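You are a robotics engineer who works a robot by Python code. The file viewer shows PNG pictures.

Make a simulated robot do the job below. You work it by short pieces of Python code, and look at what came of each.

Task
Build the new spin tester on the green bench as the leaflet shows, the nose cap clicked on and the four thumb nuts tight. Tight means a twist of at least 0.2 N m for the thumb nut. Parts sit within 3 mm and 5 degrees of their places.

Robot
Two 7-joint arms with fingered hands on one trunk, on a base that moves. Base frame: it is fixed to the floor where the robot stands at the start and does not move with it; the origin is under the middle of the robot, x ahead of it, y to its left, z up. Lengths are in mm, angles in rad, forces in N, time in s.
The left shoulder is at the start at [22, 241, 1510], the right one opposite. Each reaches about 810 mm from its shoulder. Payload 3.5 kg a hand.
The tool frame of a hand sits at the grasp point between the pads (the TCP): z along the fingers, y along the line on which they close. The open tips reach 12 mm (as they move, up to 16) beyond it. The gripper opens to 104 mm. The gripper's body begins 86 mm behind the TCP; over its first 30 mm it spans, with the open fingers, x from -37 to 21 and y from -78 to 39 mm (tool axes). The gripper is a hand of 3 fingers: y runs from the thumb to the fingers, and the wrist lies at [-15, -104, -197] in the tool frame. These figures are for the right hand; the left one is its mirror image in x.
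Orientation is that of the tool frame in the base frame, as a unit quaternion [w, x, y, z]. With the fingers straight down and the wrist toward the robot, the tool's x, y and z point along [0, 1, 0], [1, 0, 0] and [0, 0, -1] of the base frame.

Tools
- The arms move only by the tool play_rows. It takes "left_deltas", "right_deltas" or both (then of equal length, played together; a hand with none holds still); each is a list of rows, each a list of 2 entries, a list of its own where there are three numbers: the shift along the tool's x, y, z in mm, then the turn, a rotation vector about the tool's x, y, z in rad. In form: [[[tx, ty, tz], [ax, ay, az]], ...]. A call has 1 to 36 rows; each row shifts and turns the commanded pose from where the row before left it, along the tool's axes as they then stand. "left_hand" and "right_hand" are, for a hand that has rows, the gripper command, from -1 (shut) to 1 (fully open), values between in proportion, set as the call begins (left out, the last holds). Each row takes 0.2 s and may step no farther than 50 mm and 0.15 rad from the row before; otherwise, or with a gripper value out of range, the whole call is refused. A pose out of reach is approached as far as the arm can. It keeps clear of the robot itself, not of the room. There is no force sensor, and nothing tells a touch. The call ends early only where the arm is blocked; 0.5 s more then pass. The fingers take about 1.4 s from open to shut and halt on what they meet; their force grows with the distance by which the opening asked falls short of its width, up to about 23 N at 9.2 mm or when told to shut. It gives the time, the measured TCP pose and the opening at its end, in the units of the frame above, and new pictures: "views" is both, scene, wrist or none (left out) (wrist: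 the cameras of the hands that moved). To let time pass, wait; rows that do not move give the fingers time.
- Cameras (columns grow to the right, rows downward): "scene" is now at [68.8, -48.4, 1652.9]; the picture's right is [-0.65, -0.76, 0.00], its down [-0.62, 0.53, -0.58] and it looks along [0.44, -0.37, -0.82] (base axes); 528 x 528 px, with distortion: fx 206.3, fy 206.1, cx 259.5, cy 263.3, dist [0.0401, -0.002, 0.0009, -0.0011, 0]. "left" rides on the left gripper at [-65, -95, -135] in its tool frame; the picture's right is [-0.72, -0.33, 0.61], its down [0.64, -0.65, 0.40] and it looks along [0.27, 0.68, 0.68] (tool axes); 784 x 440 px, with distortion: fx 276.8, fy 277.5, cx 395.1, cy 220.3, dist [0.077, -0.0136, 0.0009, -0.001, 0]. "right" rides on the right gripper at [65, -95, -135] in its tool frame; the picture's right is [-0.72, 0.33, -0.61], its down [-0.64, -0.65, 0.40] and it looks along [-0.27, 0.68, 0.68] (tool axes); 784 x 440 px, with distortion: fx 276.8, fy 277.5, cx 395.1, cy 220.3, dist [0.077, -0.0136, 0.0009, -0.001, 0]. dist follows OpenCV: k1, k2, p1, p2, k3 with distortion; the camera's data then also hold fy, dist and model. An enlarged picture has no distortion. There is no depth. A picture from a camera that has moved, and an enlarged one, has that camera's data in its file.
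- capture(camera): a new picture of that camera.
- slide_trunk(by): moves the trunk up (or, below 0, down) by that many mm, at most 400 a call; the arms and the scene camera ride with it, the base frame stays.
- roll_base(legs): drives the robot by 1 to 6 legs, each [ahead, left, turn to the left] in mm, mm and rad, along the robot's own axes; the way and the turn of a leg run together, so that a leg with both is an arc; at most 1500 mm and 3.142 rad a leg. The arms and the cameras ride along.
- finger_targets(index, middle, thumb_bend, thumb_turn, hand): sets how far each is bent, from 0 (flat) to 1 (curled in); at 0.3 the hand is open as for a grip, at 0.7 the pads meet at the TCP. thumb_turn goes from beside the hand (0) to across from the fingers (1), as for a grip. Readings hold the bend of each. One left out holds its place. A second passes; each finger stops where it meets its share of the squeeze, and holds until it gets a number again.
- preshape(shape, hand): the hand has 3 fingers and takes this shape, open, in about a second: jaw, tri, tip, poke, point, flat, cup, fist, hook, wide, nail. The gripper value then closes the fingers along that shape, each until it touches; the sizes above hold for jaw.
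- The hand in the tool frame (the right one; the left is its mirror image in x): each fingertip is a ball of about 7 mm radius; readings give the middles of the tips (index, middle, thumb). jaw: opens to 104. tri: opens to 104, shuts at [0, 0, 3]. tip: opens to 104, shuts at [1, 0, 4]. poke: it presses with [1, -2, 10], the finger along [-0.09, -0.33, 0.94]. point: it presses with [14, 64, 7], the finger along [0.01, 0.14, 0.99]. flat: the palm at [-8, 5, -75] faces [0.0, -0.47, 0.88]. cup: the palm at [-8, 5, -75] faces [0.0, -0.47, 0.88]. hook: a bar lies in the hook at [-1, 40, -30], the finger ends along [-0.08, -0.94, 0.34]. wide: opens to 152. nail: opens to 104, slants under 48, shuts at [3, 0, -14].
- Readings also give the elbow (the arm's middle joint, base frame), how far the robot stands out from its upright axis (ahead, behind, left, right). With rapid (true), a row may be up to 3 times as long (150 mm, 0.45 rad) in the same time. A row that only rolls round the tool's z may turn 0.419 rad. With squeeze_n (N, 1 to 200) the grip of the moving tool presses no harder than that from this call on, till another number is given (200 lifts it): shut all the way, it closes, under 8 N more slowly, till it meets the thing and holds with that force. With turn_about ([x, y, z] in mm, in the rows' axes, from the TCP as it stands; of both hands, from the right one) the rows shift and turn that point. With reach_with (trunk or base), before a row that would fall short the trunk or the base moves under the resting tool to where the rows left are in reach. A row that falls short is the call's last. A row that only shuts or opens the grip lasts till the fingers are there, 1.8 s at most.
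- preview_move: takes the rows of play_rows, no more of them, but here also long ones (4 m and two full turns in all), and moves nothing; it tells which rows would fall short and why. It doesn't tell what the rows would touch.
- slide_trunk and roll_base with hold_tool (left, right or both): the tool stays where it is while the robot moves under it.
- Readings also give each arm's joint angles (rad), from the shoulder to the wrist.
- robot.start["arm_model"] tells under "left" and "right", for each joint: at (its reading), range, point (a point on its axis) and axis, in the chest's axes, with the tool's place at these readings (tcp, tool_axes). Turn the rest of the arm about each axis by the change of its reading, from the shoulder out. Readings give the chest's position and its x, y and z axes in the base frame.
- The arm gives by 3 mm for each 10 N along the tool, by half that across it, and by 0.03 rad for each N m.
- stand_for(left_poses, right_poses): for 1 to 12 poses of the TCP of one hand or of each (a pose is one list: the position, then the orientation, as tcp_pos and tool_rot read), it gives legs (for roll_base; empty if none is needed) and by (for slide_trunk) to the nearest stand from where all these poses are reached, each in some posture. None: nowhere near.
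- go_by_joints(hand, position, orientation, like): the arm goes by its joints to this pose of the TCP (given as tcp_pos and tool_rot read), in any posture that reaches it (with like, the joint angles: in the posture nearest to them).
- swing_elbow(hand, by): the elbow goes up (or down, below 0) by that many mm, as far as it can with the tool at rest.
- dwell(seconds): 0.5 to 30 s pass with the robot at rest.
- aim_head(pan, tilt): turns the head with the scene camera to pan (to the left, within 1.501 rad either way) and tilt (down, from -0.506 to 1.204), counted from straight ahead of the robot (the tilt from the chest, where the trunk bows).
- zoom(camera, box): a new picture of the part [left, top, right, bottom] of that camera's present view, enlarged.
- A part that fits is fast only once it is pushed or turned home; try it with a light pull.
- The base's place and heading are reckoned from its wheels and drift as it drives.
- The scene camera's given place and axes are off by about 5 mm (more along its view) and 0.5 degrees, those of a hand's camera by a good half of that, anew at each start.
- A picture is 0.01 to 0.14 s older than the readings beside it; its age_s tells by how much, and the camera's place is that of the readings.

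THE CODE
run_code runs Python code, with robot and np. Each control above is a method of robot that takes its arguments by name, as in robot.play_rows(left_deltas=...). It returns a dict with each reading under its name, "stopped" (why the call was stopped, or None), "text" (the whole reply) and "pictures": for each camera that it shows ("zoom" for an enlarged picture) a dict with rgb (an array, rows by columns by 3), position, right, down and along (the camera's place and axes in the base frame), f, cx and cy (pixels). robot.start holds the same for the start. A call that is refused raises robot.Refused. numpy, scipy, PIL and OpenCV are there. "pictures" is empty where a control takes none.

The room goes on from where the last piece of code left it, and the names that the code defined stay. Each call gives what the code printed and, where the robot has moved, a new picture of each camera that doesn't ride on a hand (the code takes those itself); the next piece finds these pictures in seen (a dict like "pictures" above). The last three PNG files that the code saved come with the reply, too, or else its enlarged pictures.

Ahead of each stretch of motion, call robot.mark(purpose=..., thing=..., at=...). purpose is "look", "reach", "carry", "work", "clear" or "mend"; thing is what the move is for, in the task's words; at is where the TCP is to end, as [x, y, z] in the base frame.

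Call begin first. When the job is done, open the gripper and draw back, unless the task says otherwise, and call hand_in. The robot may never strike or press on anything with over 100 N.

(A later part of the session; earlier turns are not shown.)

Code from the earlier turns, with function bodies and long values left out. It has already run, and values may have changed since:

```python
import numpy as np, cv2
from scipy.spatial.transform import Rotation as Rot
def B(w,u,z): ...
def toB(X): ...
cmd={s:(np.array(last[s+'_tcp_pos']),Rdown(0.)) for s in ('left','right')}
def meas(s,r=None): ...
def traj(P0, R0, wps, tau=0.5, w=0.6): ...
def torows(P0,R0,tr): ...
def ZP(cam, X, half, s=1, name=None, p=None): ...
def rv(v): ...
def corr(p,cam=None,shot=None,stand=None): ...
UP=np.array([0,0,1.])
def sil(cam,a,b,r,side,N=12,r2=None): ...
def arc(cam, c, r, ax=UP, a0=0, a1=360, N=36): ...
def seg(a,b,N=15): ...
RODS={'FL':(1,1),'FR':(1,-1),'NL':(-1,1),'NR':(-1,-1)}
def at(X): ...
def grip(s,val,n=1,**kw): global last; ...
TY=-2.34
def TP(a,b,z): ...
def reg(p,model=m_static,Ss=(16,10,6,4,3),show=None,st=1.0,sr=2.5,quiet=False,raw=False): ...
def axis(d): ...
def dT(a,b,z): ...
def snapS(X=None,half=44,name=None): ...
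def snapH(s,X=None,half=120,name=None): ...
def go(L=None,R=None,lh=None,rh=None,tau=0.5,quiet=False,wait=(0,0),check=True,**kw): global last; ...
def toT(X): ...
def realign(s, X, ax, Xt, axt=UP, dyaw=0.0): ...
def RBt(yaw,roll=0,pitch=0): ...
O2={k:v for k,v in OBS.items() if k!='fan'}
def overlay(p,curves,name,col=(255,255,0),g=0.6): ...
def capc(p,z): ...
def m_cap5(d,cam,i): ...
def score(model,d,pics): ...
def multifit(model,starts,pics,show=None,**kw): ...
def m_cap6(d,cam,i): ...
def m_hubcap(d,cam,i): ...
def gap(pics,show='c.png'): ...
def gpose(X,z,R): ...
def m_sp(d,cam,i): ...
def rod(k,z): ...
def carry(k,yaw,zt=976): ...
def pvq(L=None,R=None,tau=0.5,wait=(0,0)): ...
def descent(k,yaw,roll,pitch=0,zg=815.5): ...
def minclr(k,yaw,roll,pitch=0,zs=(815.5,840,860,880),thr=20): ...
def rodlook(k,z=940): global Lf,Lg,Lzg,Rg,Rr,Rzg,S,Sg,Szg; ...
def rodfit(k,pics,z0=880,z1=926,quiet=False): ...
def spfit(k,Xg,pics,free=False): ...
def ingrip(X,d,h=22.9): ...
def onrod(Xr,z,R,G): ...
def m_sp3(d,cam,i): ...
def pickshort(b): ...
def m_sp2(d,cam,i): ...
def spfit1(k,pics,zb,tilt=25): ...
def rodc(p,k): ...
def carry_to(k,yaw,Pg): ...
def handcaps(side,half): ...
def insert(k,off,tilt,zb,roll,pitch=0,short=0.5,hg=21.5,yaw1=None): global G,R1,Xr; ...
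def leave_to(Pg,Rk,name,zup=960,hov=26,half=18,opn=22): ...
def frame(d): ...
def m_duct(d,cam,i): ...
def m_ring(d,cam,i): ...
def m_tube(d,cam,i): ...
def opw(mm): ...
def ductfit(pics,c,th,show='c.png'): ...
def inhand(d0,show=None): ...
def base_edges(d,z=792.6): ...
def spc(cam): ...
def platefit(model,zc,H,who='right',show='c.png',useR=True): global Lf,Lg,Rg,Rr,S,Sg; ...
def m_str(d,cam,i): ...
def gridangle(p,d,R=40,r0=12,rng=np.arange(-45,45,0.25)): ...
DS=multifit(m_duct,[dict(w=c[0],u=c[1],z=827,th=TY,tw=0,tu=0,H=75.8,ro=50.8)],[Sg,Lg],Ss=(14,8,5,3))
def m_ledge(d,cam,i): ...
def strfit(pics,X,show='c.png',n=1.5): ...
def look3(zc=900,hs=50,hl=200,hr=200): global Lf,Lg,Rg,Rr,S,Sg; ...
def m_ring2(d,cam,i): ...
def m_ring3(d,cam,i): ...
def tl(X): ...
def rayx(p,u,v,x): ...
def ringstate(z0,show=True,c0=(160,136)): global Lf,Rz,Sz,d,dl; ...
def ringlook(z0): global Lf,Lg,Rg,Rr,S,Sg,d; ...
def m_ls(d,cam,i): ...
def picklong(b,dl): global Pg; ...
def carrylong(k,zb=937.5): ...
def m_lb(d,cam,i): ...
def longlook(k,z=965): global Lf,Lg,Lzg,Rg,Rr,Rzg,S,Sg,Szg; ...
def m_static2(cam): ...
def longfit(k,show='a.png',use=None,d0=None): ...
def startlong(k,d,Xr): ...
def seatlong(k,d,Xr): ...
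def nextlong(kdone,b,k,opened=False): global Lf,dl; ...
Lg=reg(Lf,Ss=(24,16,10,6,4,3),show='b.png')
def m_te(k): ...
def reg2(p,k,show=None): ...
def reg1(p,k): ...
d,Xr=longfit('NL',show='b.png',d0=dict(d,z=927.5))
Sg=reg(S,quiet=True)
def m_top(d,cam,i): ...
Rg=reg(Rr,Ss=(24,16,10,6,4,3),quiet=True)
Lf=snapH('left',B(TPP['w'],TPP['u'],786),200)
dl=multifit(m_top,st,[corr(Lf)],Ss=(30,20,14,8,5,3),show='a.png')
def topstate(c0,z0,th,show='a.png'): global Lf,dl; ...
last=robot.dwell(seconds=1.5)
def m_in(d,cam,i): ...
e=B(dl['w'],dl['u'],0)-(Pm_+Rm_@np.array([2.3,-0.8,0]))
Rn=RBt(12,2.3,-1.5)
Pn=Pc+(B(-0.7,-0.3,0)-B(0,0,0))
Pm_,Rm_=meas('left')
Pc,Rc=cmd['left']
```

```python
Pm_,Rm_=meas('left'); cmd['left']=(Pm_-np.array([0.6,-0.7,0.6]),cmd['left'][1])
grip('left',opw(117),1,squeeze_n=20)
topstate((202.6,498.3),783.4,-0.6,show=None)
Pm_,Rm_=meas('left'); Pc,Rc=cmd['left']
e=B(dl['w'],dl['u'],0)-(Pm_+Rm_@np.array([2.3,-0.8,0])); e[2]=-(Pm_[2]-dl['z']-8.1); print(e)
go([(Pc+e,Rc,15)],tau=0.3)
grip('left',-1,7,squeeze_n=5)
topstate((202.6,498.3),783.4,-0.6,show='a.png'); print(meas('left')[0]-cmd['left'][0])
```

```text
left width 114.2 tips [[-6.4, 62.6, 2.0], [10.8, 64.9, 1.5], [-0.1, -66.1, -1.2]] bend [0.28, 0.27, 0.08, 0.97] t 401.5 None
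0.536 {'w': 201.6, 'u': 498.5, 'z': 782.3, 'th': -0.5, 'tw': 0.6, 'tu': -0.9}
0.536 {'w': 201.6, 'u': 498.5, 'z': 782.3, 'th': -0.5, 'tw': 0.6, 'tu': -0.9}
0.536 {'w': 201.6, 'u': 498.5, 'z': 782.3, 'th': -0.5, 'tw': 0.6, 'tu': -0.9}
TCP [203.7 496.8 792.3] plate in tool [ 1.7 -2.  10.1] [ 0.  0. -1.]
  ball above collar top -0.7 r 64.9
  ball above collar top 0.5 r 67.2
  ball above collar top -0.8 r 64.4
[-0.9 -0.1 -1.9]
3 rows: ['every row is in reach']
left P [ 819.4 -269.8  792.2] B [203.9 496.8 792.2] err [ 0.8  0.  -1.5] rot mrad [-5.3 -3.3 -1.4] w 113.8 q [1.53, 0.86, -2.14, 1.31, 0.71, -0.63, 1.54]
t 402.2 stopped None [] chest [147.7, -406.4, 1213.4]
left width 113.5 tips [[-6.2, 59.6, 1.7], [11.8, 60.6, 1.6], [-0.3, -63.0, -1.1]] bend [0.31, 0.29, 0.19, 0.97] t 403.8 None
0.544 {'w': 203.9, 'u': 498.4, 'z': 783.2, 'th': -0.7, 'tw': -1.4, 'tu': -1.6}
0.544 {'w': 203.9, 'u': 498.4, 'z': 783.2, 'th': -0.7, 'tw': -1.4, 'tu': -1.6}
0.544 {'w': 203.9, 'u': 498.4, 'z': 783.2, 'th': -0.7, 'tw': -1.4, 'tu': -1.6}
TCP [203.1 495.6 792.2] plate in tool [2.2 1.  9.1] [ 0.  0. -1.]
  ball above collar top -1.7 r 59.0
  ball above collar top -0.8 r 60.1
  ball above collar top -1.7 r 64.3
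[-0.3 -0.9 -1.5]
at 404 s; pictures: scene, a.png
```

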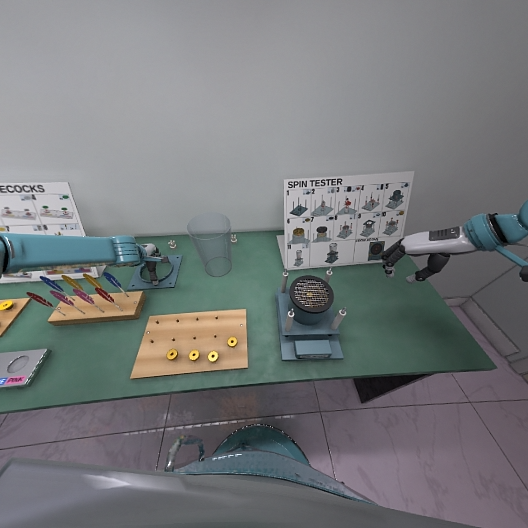

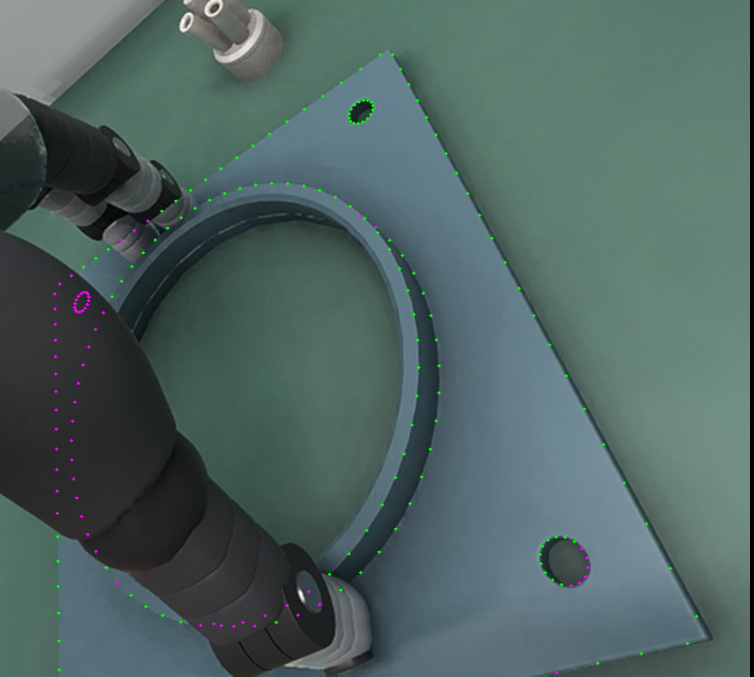

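```python
cmd['left']=(cmd['left'][0]-np.array([1.4,-0.2,5.0]),cmd['left'][1]); print(toB(cmd['left'][0]))
Pc,Rc=cmd['left']; Rp=rv([0,0,np.radians(TY-dl['th'])])@Rc
GT=np.array([2.0,-0.3,12.3])
Ph=TP(0,0,940.5)+(B(1.6,-0.3,0)-B(0,0,0))-Rp@GT
wl=[(np.r_[Pc[:2],1012],Rc,400),(B(45,135,1010),Rp,430),(Ph+[0,0,18],Rp,330),(Ph,Rp,90)]
tr=[(Pc+[0,0,1.3],Rc),(Pc+[0,0,3.0],Rc)]; tr+=traj(tr[-1][0],Rc,wl,0.6)
rowsT=torows(Pc,Rc,tr); print(len(rowsT),[round(float(np.linalg.norm(r[0]))) for r in rowsT])
g_=np.linspace(-75,75,16); E=np.array([(a,b) for a in g_ for b in g_]); mc={}
for (P,R),(P2,R2) in zip(tr[1:-1],tr[2:]):
    for s in np.linspace(0,1,8):
        c=P*(1-s)+P2*s+R@GT; X=c+E[:,:1]*dT(1,0,0)+E[:,1:]*dT(0,1,0)-[0,0,5]
        for kk in ('tube','f1','f2','FL','FR','NL','NR'):
            cc,r,z0,z1=O2[kk]; v=np.hypot(np.maximum(np.linalg.norm((X-cc)[:,:2],axis=1)-r,0),np.maximum(X[:,2]-z1,0)).min(); mc[kk]=min(mc.get(kk,1e9),round(v,1))
print(mc); print([toB(P).round(0) for P,R in tr])
print(robot.preview_move(left_deltas=rowsT)['text'][:300])
```

```text
[201.7 496.3 788.7]
16 [1, 2, 14, 38, 62, 62, 56, 70, 82, 81, 76, 70, 53, 32, 13, 3]
{'tube': np.float64(16.1), 'f1': np.float64(14.2), 'f2': np.float64(49.0), 'FL': np.float64(4.2), 'FR': np.float64(4.2), 'NL': np.float64(4.3), 'NR': np.float64(4.2)}
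[array([202., 496., 790.]), array([202., 496., 792.]), array([202., 496., 806.]), array([202., 496., 843.]), array([202., 496., 905.]), array([195., 480., 965.]), array([ 178.,  441., 1000.]), array([ 150.,  377., 1011.]), array([ 118.,  302., 1011.]), array([  85.,  228., 1010.]), array([  55.,  158., 1005.]), array([ 28.,  95., 995.]), array([  8.,  49., 979.]), array([ -3.,  23., 964.]), array([ -7.,  13., 956.]), array([ -7.,  13., 953.])]
every row is in reach
left fingertips at the last pose, as now bent (base frame): [[540.0, -687.0, 952.0], [543.0, -670.0, 953.0], [418.0, -668.0, 952.0]]
at 404 s; pictures: scene
```

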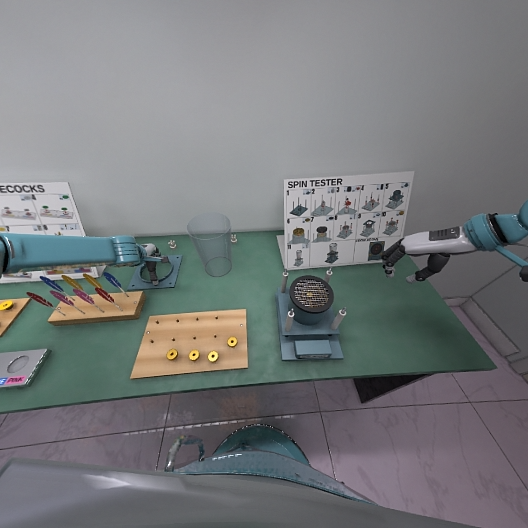

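```python
wl=[(np.r_[Pc[:2],1030],Rc,410),(B(50,145,1018),Rp,440),(Ph+[0,0,20],Rp,340),(Ph,Rp,90)]
tr=[(Pc+[0,0,1.3],Rc),(Pc+[0,0,3.0],Rc)]; tr+=traj(tr[-1][0],Rc,wl,0.6)
rowsT=torows(Pc,Rc,tr); print(len(rowsT),[toB(P).round(0) for P,R in tr[3:9]])
t_=robot.preview_move(left_deltas=rowsT)['text']; assert 'every row is in reach' in t_
robot.mark(purpose='carry',thing='top plate',at=at(TP(0,0,928)))
last=robot.play_rows(left_deltas=rowsT,rapid=True); print(last['stopped'],last['clock'],last['left_fingertips'],last['left_bend'])
if not last['stopped']: cmd['left']=tr[-1]
print(meas('left')[0]-cmd['left'][0])
topstate((-9.4,16.2),940.5,TY,show='a.png')
S=snapS(TP(0,0,900),66,'b.png'); Rr=snapH('right',TP(0,0,905),200,'c.png')
```

```text
16 [array([202., 496., 846.]), array([202., 496., 910.]), array([196., 483., 975.]), array([ 179.,  444., 1013.]), array([ 152.,  381., 1026.]), array([ 119.,  304., 1023.])]
None 407.5 [[-7.0, 58.5, 1.6], [10.5, 60.1, 2.5], [-0.1, -62.5, -1.5]] [0.32, 0.3, 0.21, 0.97]
[-0.5  0.9 -0.5]
0.545 {'w': -7.2, 'u': 14.9, 'z': 942.0, 'th': -2.1, 'tw': -10.8, 'tu': 47.6}
0.545 {'w': -7.2, 'u': 14.9, 'z': 942.0, 'th': -2.1, 'tw': -10.8, 'tu': 47.6}
0.545 {'w': -7.2, 'u': 14.9, 'z': 942.0, 'th': -2.1, 'tw': -10.8, 'tu': 47.6}
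TCP [ -8.1  14.1 952.2] plate in tool [ 0.3  0.6 10.3] [ 0.1  0.  -1. ]
  ball above collar top -0.5 r 58.2
  ball above collar top 0.1 r 60.0
  ball above collar top -0.3 r 63.5
at 408 s; pictures: scene, a.png, b.png, c.png
```

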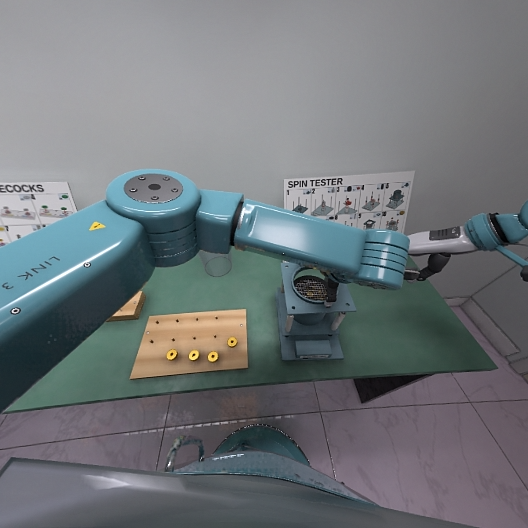

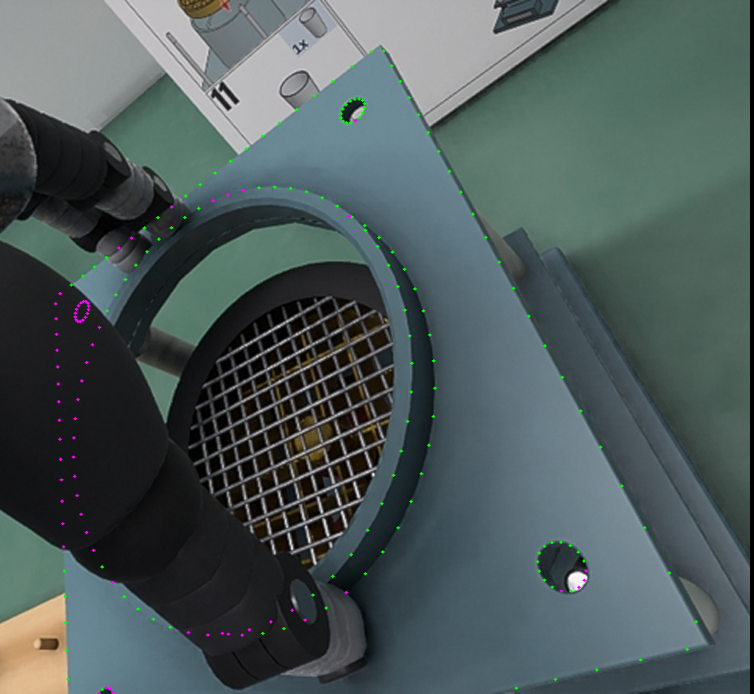

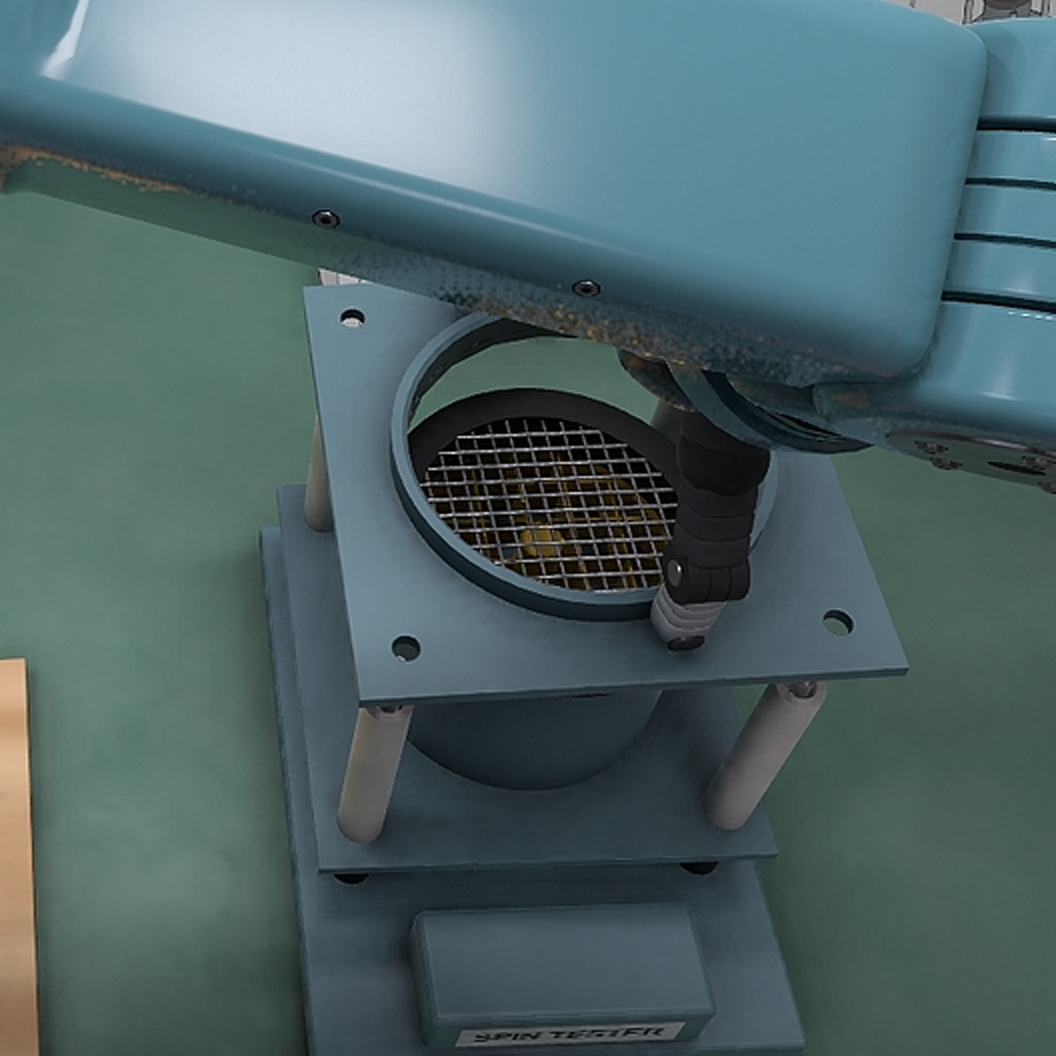

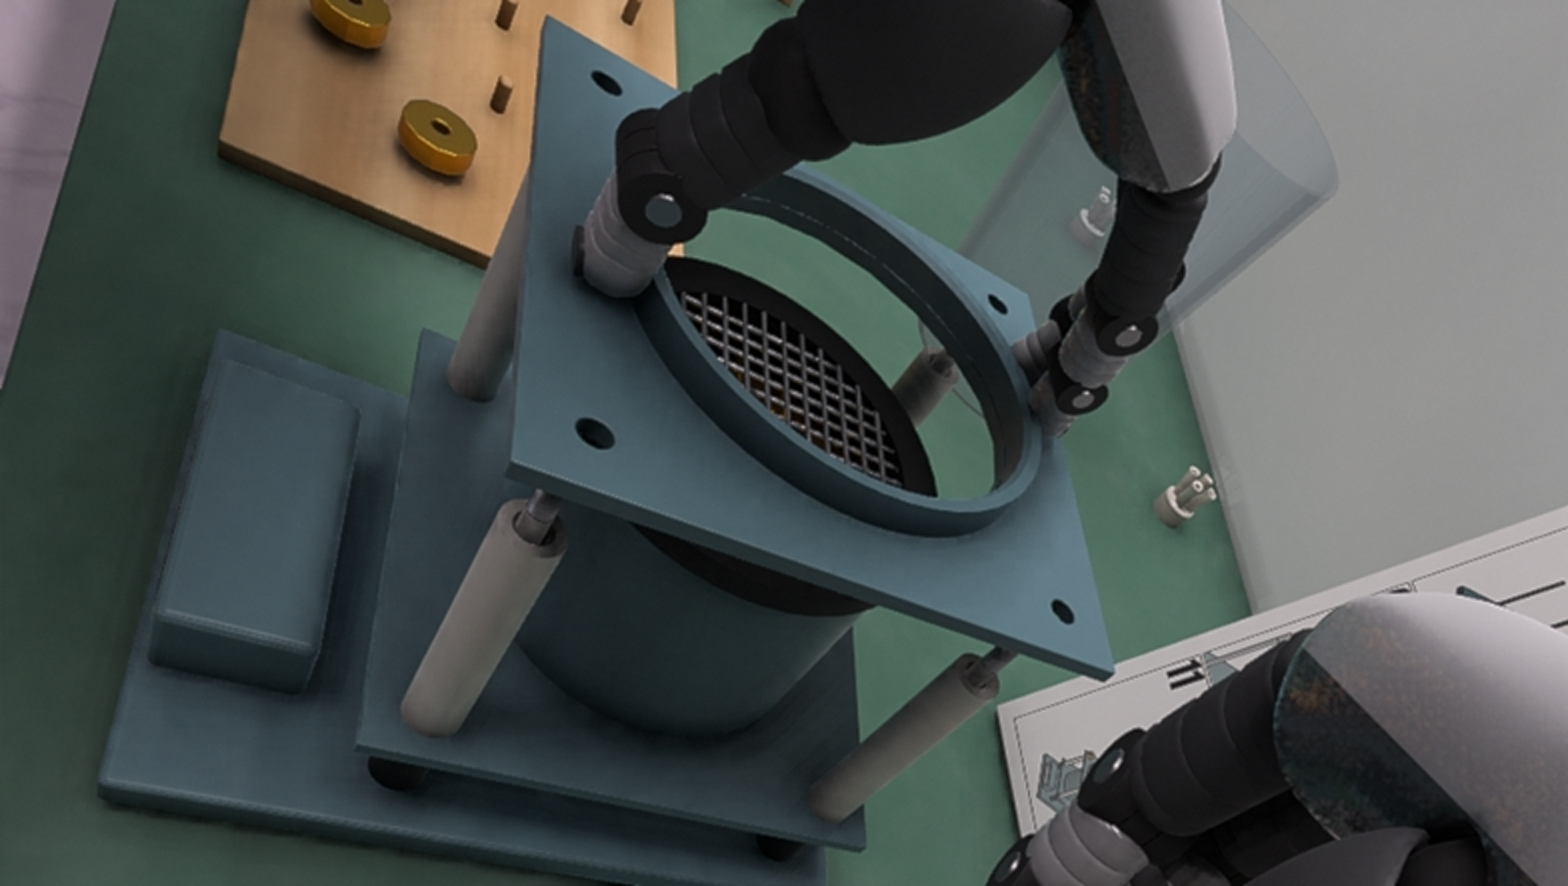

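```python
def m_static3(cam):
    out=[]
    for k,(a,b) in RODS.items():
        P=lambda z:TP(a*59.94,b*59.94,z)
        out+=[sil(cam,P(830),P(905),7.5,s,6) for s in (-1,1)]+[sil(cam,P(913),P(922),2.93,s,4) for s in (-1,1)]
    c,ea,eb,ax=frame(DS); s=74.7; q=[c+ea*s*a+eb*s*b for a,b in ((1,1),(1,-1),(-1,-1),(-1,1))]
    for j in range(1,4): out.append(seg(q[j]*.97+q[(j+1)%4]*.03,q[j]*.03+q[(j+1)%4]*.97,30))
    out.append(arc(cam,c,50.8,UP,-75,75,24))
    return [c for c in out if np.isfinite(c).all()]
def toplook(zc,show='a.png',useL=True):
    global S,Rr,Lf,Sg,Rg,Lg,d,dl
    S=snapS(TP(0,0,900),66); Rr=snapH('right',TP(0,0,905),200); Lf=snapH('left',TP(-20,-20,zc),240)
    Sg=reg(S,model=m_static3,show='b.png'); Rg=reg(Rr,model=m_static3,Ss=(24,16,10,6,4,3),show='c.png')
    st=[dict(dl,z=zc),dict(w=-9.4,u=16.2,z=zc,th=TY,tw=0,tu=0),dict(w=-9.4,u=16.2,z=zc+2,th=TY,tw=0,tu=0),dict(w=-9.4,u=16.2,z=zc-2,th=TY,tw=0,tu=0)]
    dl=multifit(m_top,st,[corr(Lf)],Ss=(30,20,14,8,5,3),prior=dict(tw=100,tu=100))
    d=multifit(m_top,st+[dl],[Sg,Rg],Ss=(24,14,8,5,3),prior=dict(tw=100,tu=100),show=show)
    c,ea,eb,ax=frame(d)
    for k,(a,b) in RODS.items(): print(k,(toT(c+(ea*a+eb*b)*59.94-4*ax)-[a*59.94,b*59.94,0]).round(1),end=' ')
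    print()
toplook(942)
```

```text
{'x': (1.22, 0.62), 'y': (-0.36, 0.59), 'z': (-1.62, 0.6), 'a': (-2.68, 1.11), 'b': (2.6, 1.18), 'c': (2.05, 0.68)} inl 123 / 194
{'x': (-0.58, 0.32), 'y': (0.51, 0.32), 'z': (0.69, 0.51), 'a': (-0.78, 1.31), 'b': (-6.55, 1.08), 'c': (-0.36, 0.66)} inl 113 / 194
0.538 {'w': -7.3, 'u': 14.9, 'z': 942.1, 'th': -2.1, 'tw': -10.2, 'tu': 48.0}
0.538 {'w': -7.3, 'u': 14.9, 'z': 942.1, 'th': -2.1, 'tw': -10.2, 'tu': 48.0}
0.538 {'w': -7.3, 'u': 14.9, 'z': 942.1, 'th': -2.1, 'tw': -10.2, 'tu': 48.0}
0.614 {'w': -8.7, 'u': 15.1, 'z': 944.3, 'th': -2.0, 'tw': -13.3, 'tu': 48.0}
0.614 {'w': -8.7, 'u': 15.1, 'z': 944.3, 'th': -2.0, 'tw': -13.3, 'tu': 48.0}
0.613 {'w': -8.6, 'u': 15.1, 'z': 944.3, 'th': -2.0, 'tw': -13.4, 'tu': 48.0}
FL [  0.4  -0.9 938.3] FR [  1.2  -0.8 944. ] NL [  0.5  -1.7 936.5] NR [  1.2  -1.6 942.2]
at 408 s; pictures: b.png, c.png, a.png
```

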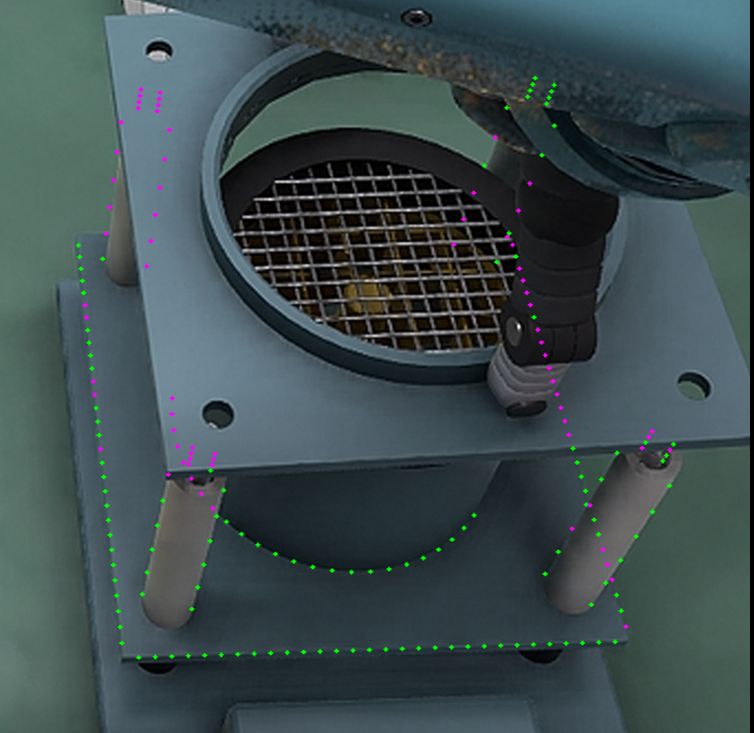

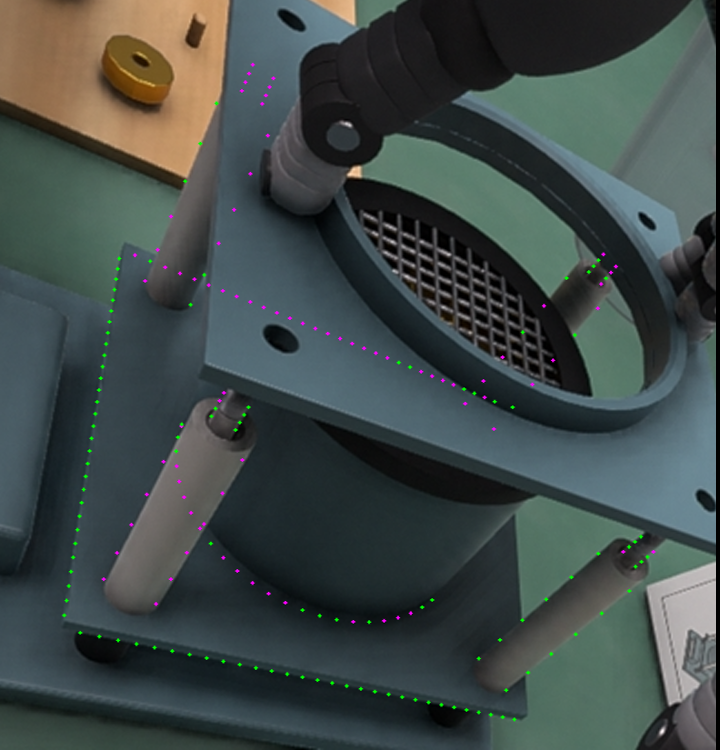

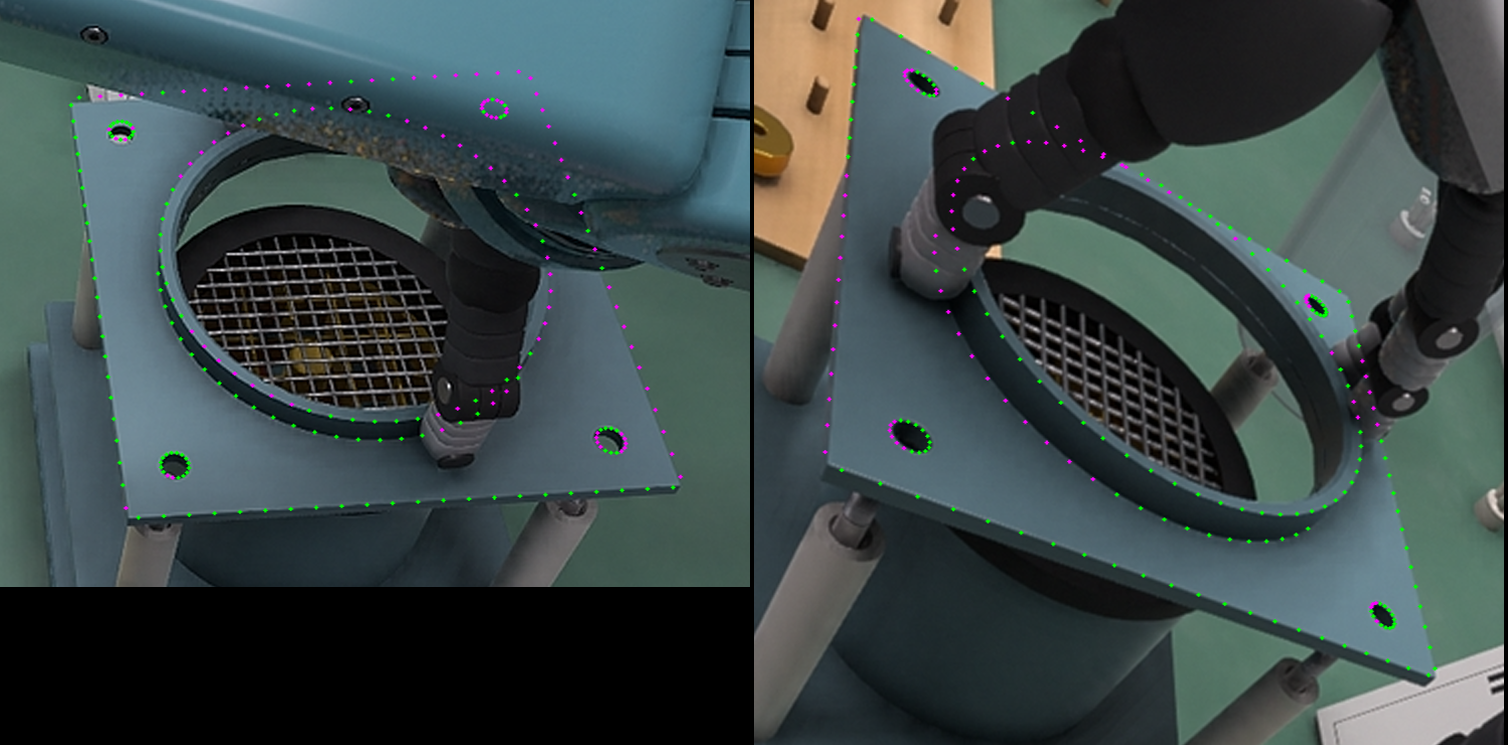

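```python
Lz=ZP('left',rod('NR',935),22,2); g=corr(Lz); print(toB(g['position']))
c,ea,eb,ax=frame(dl); hc=c+(-ea-eb)*59.94
overlay(g,[arc(g['position'],rod('NR',932.4),2,UP,0,345,24),arc(g['position'],rod('NR',931.4),2.93,UP,0,345,24),arc(g['position'],hc,3.85,ax,0,350,36),arc(g['position'],hc-4*ax,3.85,ax,0,350,36)],'a.png',g=0.8)
Lzg=g
dS=multifit(m_top,[dl,d],[Sg],Ss=(14,8,5,3),prior=dict(tw=100,tu=100)); dR=multifit(m_top,[dl,d],[Rg],Ss=(14,8,5,3),prior=dict(tw=100,tu=100))
```

```text
[ -91.1  -74.3 1082.4]
0.777 {'w': -6.9, 'u': 14.2, 'z': 940.5, 'th': -2.0, 'tw': -8.1, 'tu': 53.2}
0.777 {'w': -6.9, 'u': 14.2, 'z': 940.5, 'th': -2.0, 'tw': -8.2, 'tu': 53.2}
0.768 {'w': -7.8, 'u': 15.8, 'z': 943.6, 'th': -2.1, 'tw': -13.1, 'tu': 45.0}
0.768 {'w': -7.8, 'u': 15.8, 'z': 943.6, 'th': -2.1, 'tw': -13.1, 'tu': 45.0}
at 408 s; pictures: a.png
```

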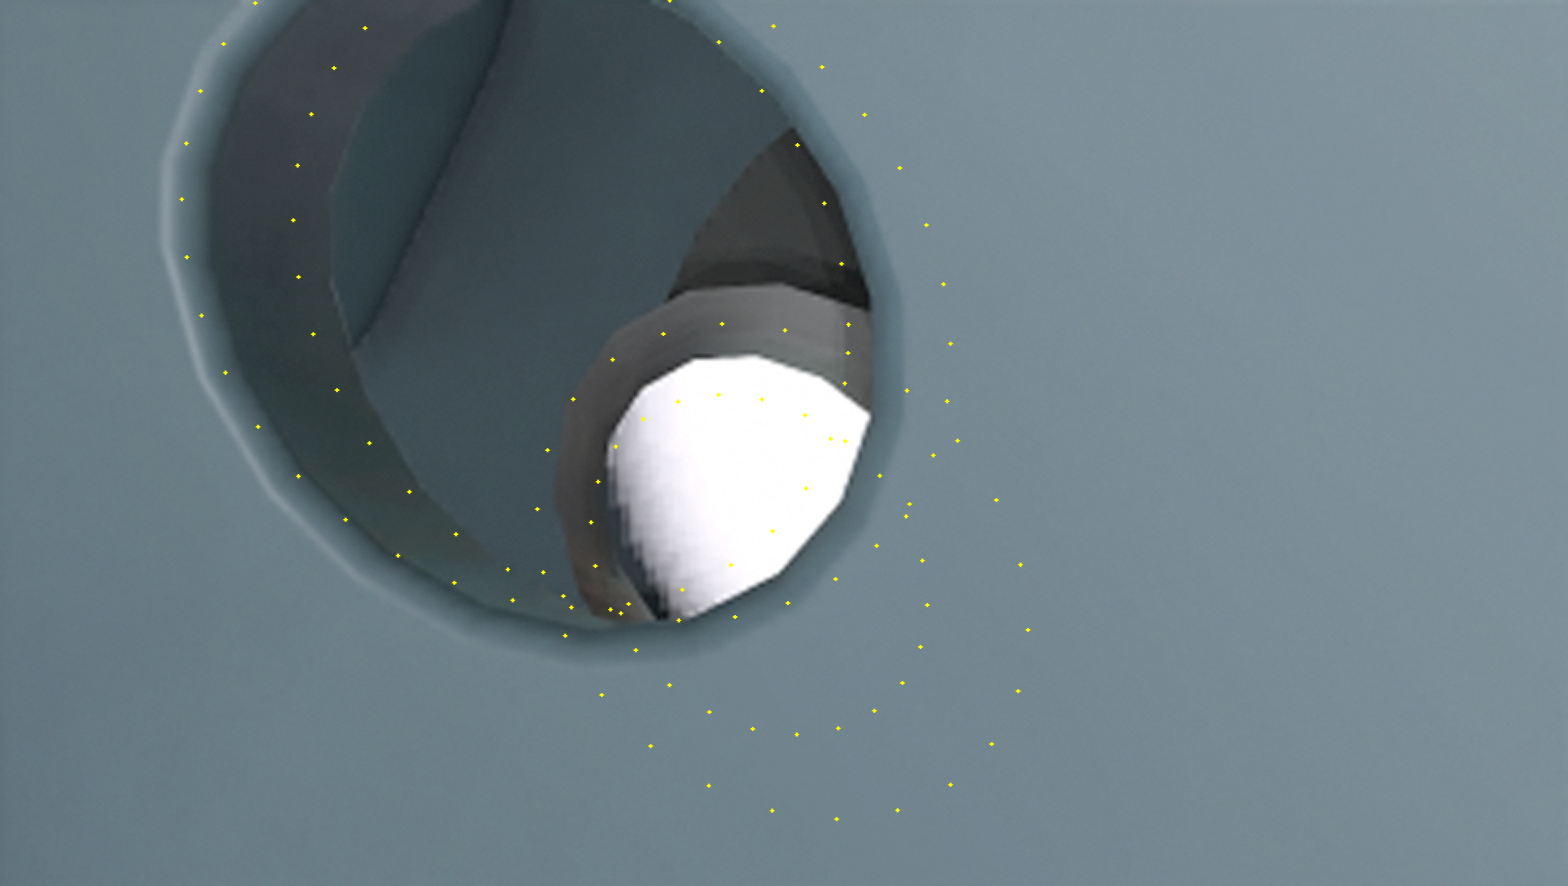

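```python
X=B(-7.9,15.3,942.5); ax=axis(dict(tw=-11,tu=49))
Pn,Rn=realign('left',X,ax,TP(0,0,938.2),dyaw=-0.29)
go([(Pn,Rn,15,0.2)],tau=0.3)
def tipcheck(zc):
    global dl,g,Lf
    Lf=snapH('left',TP(-20,-20,zc),240)
    dl=multifit(m_top,[dict(dl,z=zc),dict(w=-9.4,u=16.2,z=zc,th=TY,tw=0,tu=0),dict(w=-9.4,u=16.2,z=zc-2,th=TY,tw=0,tu=0)],[corr(Lf)],Ss=(30,20,14,8,5,3),prior=dict(tw=100,tu=100))
    Pm_,Rm_=meas('left'); c,ea,eb,ax=frame(dl); print('in tool',(Rm_.T@(c-Pm_)).round(1)); hc=c+(-ea-eb)*59.94
    g=corr(ZP('left',rod('NR',936),28,2))
    overlay(g,[arc(g['position'],rod('NR',932.4),2,UP,0,345,24),arc(g['position'],rod('NR',931.4),2.93,UP,0,345,24),arc(g['position'],hc,3.85,ax,0,350,36),arc(g['position'],hc-4*ax,3.7,ax,0,350,36)],'a.png',g=0.8)
tipcheck(938)
S=snapS(TP(0,0,900),66); Rr=snapH('right',TP(0,0,905),200)
Sg=reg(S,model=m_static3,quiet=True); Rg=reg(Rr,model=m_static3,Ss=(24,16,10,6,4,3),quiet=True)
dS=multifit(m_top,[dl],[Sg],Ss=(20,14,8,5,3),prior=dict(tw=100,tu=100)); dR=multifit(m_top,[dl],[Rg],Ss=(20,14,8,5,3),prior=dict(tw=100,tu=100))
Sz=ZP('scene',TP(0,0,936),45,2,'b.png')
```

```text
4 rows: ['every row is in reach']
left P [ 481.2 -674.6  948. ] B [ -7.9  13.7 948. ] err [ 0.7 -0.3 -0.3] rot mrad [-4.1 -4.6 -5.2] w 113.2 q [1.61, -0.23, -1.71, 1.41, 0.92, -1.78, 1.94]
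t 408.6 stopped None [] chest [147.9, -406.0, 1211.8]
0.552 {'w': -8.1, 'u': 18.0, 'z': 936.6, 'th': -2.6, 'tw': 1.3, 'tu': -1.1}
0.552 {'w': -8.1, 'u': 18.0, 'z': 936.6, 'th': -2.6, 'tw': 1.3, 'tu': -1.1}
0.552 {'w': -8.1, 'u': 18.0, 'z': 936.6, 'th': -2.6, 'tw': 1.3, 'tu': -1.1}
in tool [ 3.2  0.2 11.7]
0.756 {'w': -8.1, 'u': 14.9, 'z': 936.3, 'th': -2.6, 'tw': 3.1, 'tu': 4.5}
0.735 {'w': -8.2, 'u': 17.1, 'z': 937.9, 'th': -2.6, 'tw': 0.7, 'tu': 0.6}
at 409 s; pictures: scene, a.png, b.png
```

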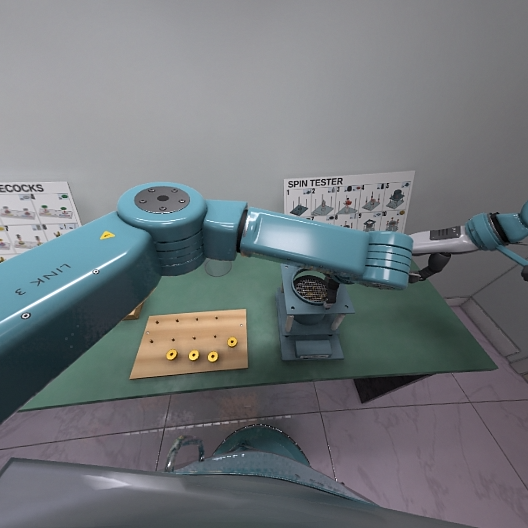

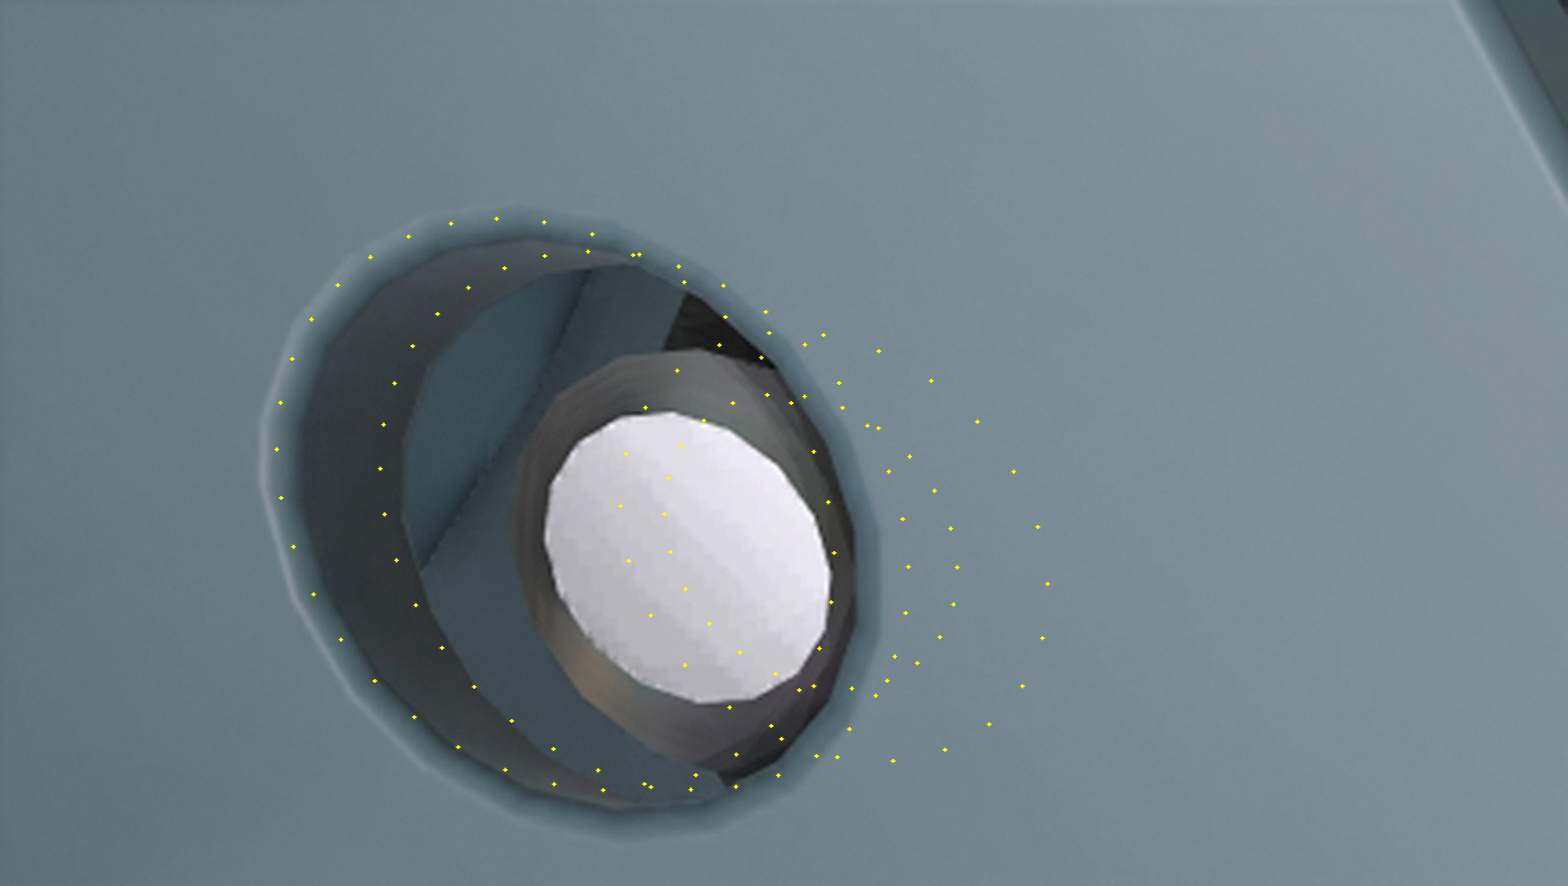

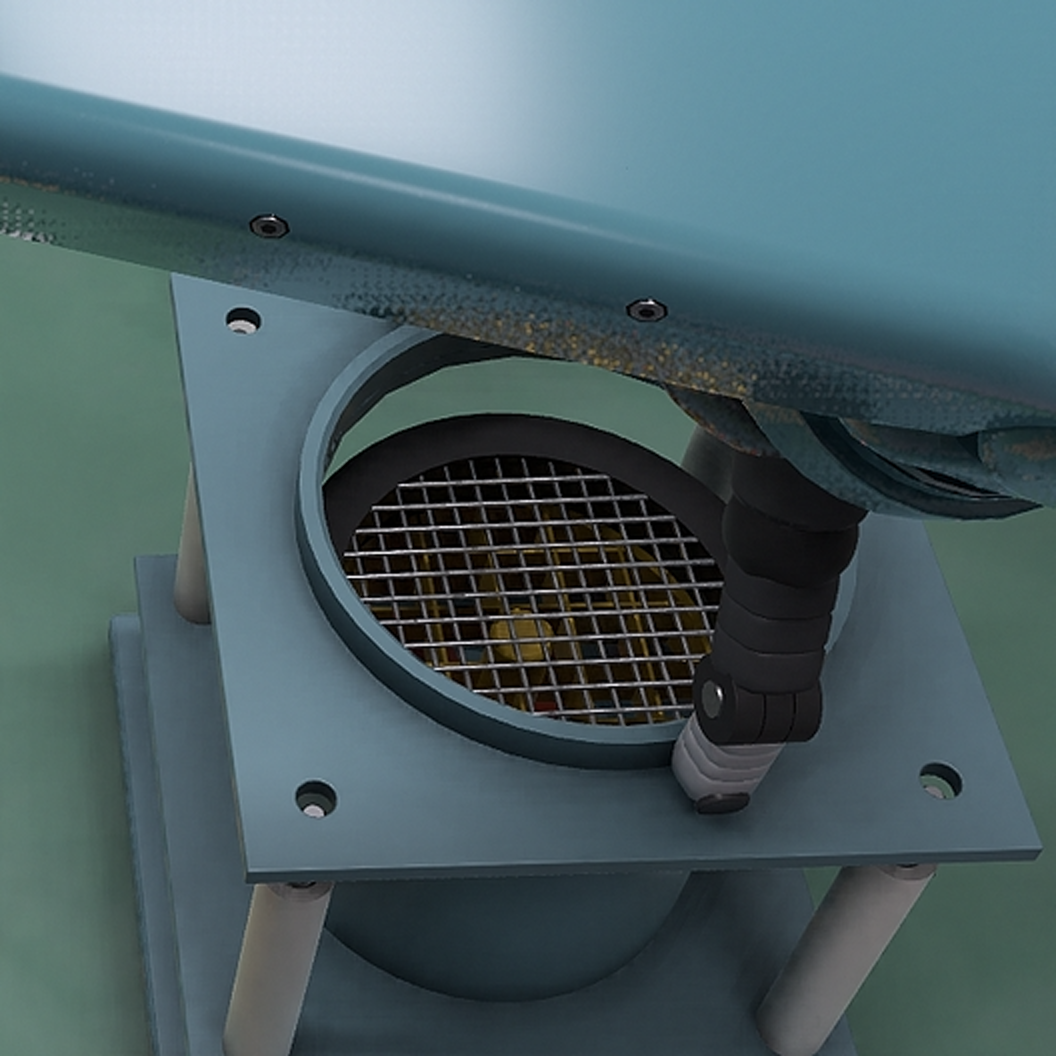

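```python
Pn,Rn=realign('left',B(-8.75,16.15,936.6),UP,TP(0,0,936.6),dyaw=0.25)
go([(Pn+[0,0,-0.3],Rn,5),(Pn+[0,0,-6.5],Rn,14)],tau=0.3); print(last['left_fingertips'])
Sz=ZP('scene',TP(0,0,930),45,2,'b.png')
Lf=snapH('left',TP(-20,-20,930),240)
dl=multifit(m_top,[dict(dl,z=930),dict(dl,z=933),dict(dl,z=936)],[corr(Lf)],Ss=(30,20,14,8,5,3),prior=dict(tw=100,tu=100))
Pm_,Rm_=meas('left'); print('in tool',(Rm_.T@(frame(dl)[0]-Pm_)).round(1))
```

```text
5 rows: ['every row is in reach']
left P [ 479.  -673.3  941.9] B [-10.4  14.4 941.9] err [-0.9  0.8  0.1] rot mrad [-4.3 -5.   0.4] w 110.6 q [1.56, -0.22, -1.68, 1.4, 0.86, -1.81, 1.92]
t 409.9 stopped None [] chest [147.2, -406.2, 1214.0]
[[-7.1, 58.4, 2.9], [10.5, 60.1, 2.5], [0.0, -62.9, -0.1]]
0.539 {'w': -9.0, 'u': 17.6, 'z': 928.7, 'th': -2.4, 'tw': 8.7, 'tu': -14.2}
0.33 {'w': -9.3, 'u': 15.7, 'z': 933.1, 'th': -2.1, 'tw': 50.8, 'tu': 62.2}
0.238 {'w': -10.5, 'u': 15.0, 'z': 939.2, 'th': -1.7, 'tw': 69.0, 'tu': 41.9}
in tool [ 1.8  1.6 13.5]
at 410 s; pictures: scene, b.png
```

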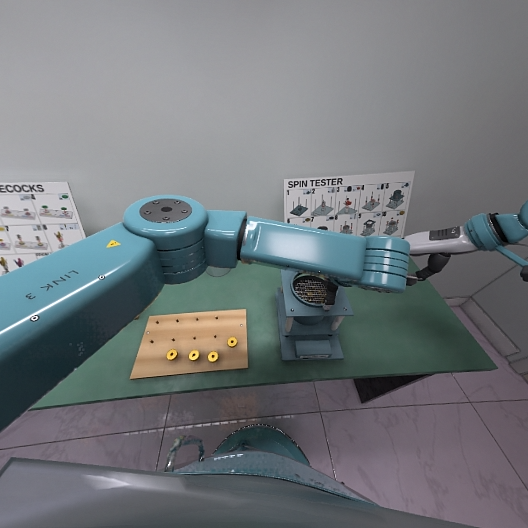

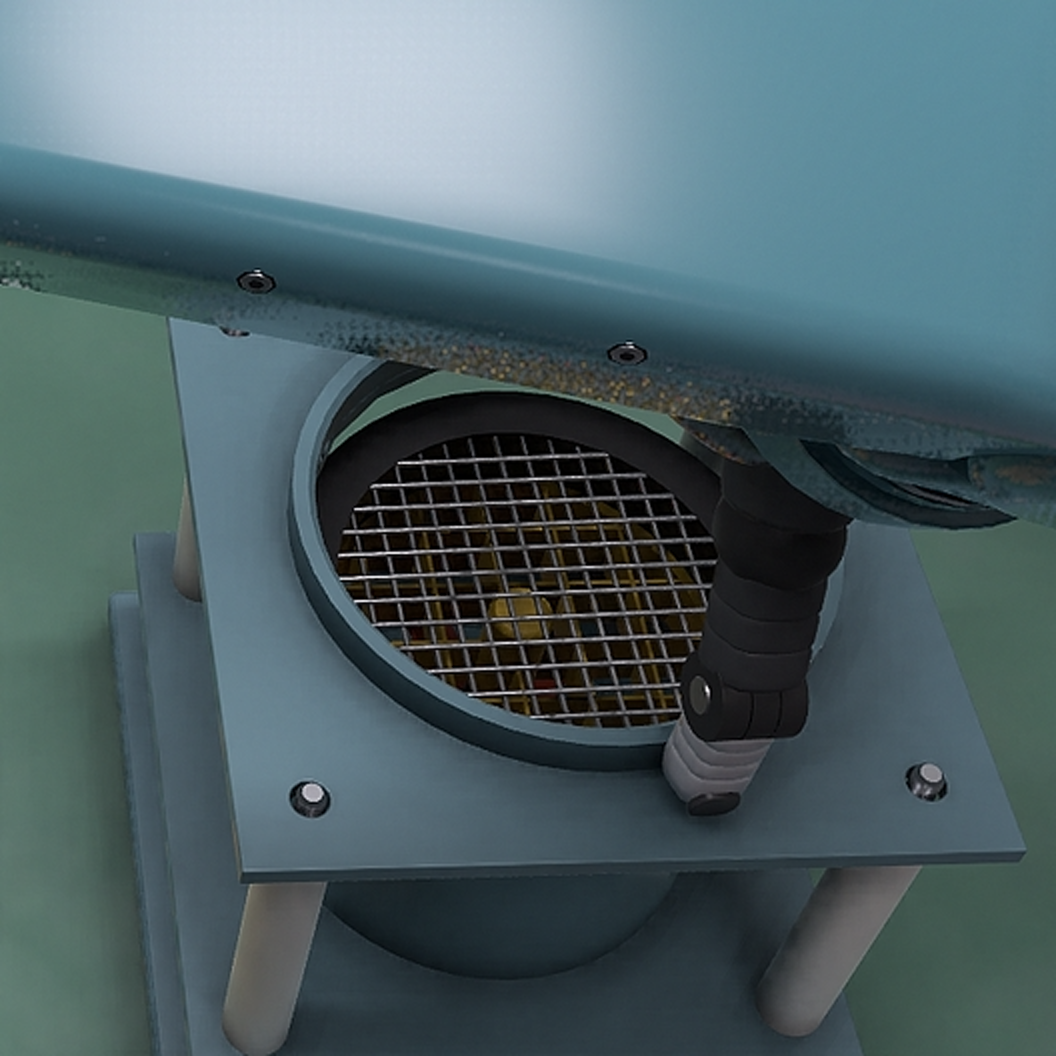

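```python
Pc,Rc=cmd['left']
go([(Pc+[0,0,-14],Rc,45)],tau=0.25); print(last['left_fingertips'])
Lf=snapH('left',TP(-20,-20,916),240)
dl=multifit(m_top,[dict(dl,z=915.3,tw=0,tu=0),dict(dl,z=917,tw=0,tu=0)],[corr(Lf)],Ss=(30,20,14,8,5,3),prior=dict(tw=100,tu=100))
Pm_,Rm_=meas('left'); print('in tool',(Rm_.T@(frame(dl)[0]-Pm_)).round(1))
Rr=snapH('right',TP(0,0,905),200,'a.png'); Rg=reg(Rr,model=m_static3,Ss=(24,16,10,6,4,3),quiet=True)
dR=multifit(m_top,[dl],[Rg],Ss=(20,14,8,5,3),prior=dict(tw=100,tu=100))
```

```text
3 rows: ['every row is in reach']
left P [ 479.6 -675.2  934.2] B [ -9.3  12.7 934.2] err [-0.3 -1.1  6.4] rot mrad [ -9.  -14.7  -0.1] w 100.8 q [1.53, -0.23, -1.7, 1.39, 0.83, -1.8, 1.93]
t 411.0 stopped None [] chest [147.3, -405.4, 1212.5]
[[-5.8, 55.0, 4.8], [11.4, 55.0, 3.9], [0.4, -58.2, 2.1]]
0.544 {'w': -7.4, 'u': 17.1, 'z': 915.3, 'th': -2.4, 'tw': -1.1, 'tu': -3.9}
0.544 {'w': -7.4, 'u': 17.1, 'z': 915.3, 'th': -2.4, 'tw': -1.1, 'tu': -3.8}
in tool [ 2.4  1.9 19.3]
0.722 {'w': -8.2, 'u': 17.7, 'z': 916.9, 'th': -2.3, 'tw': -1.3, 'tu': -4.8}
at 411 s; pictures: scene, a.png
```

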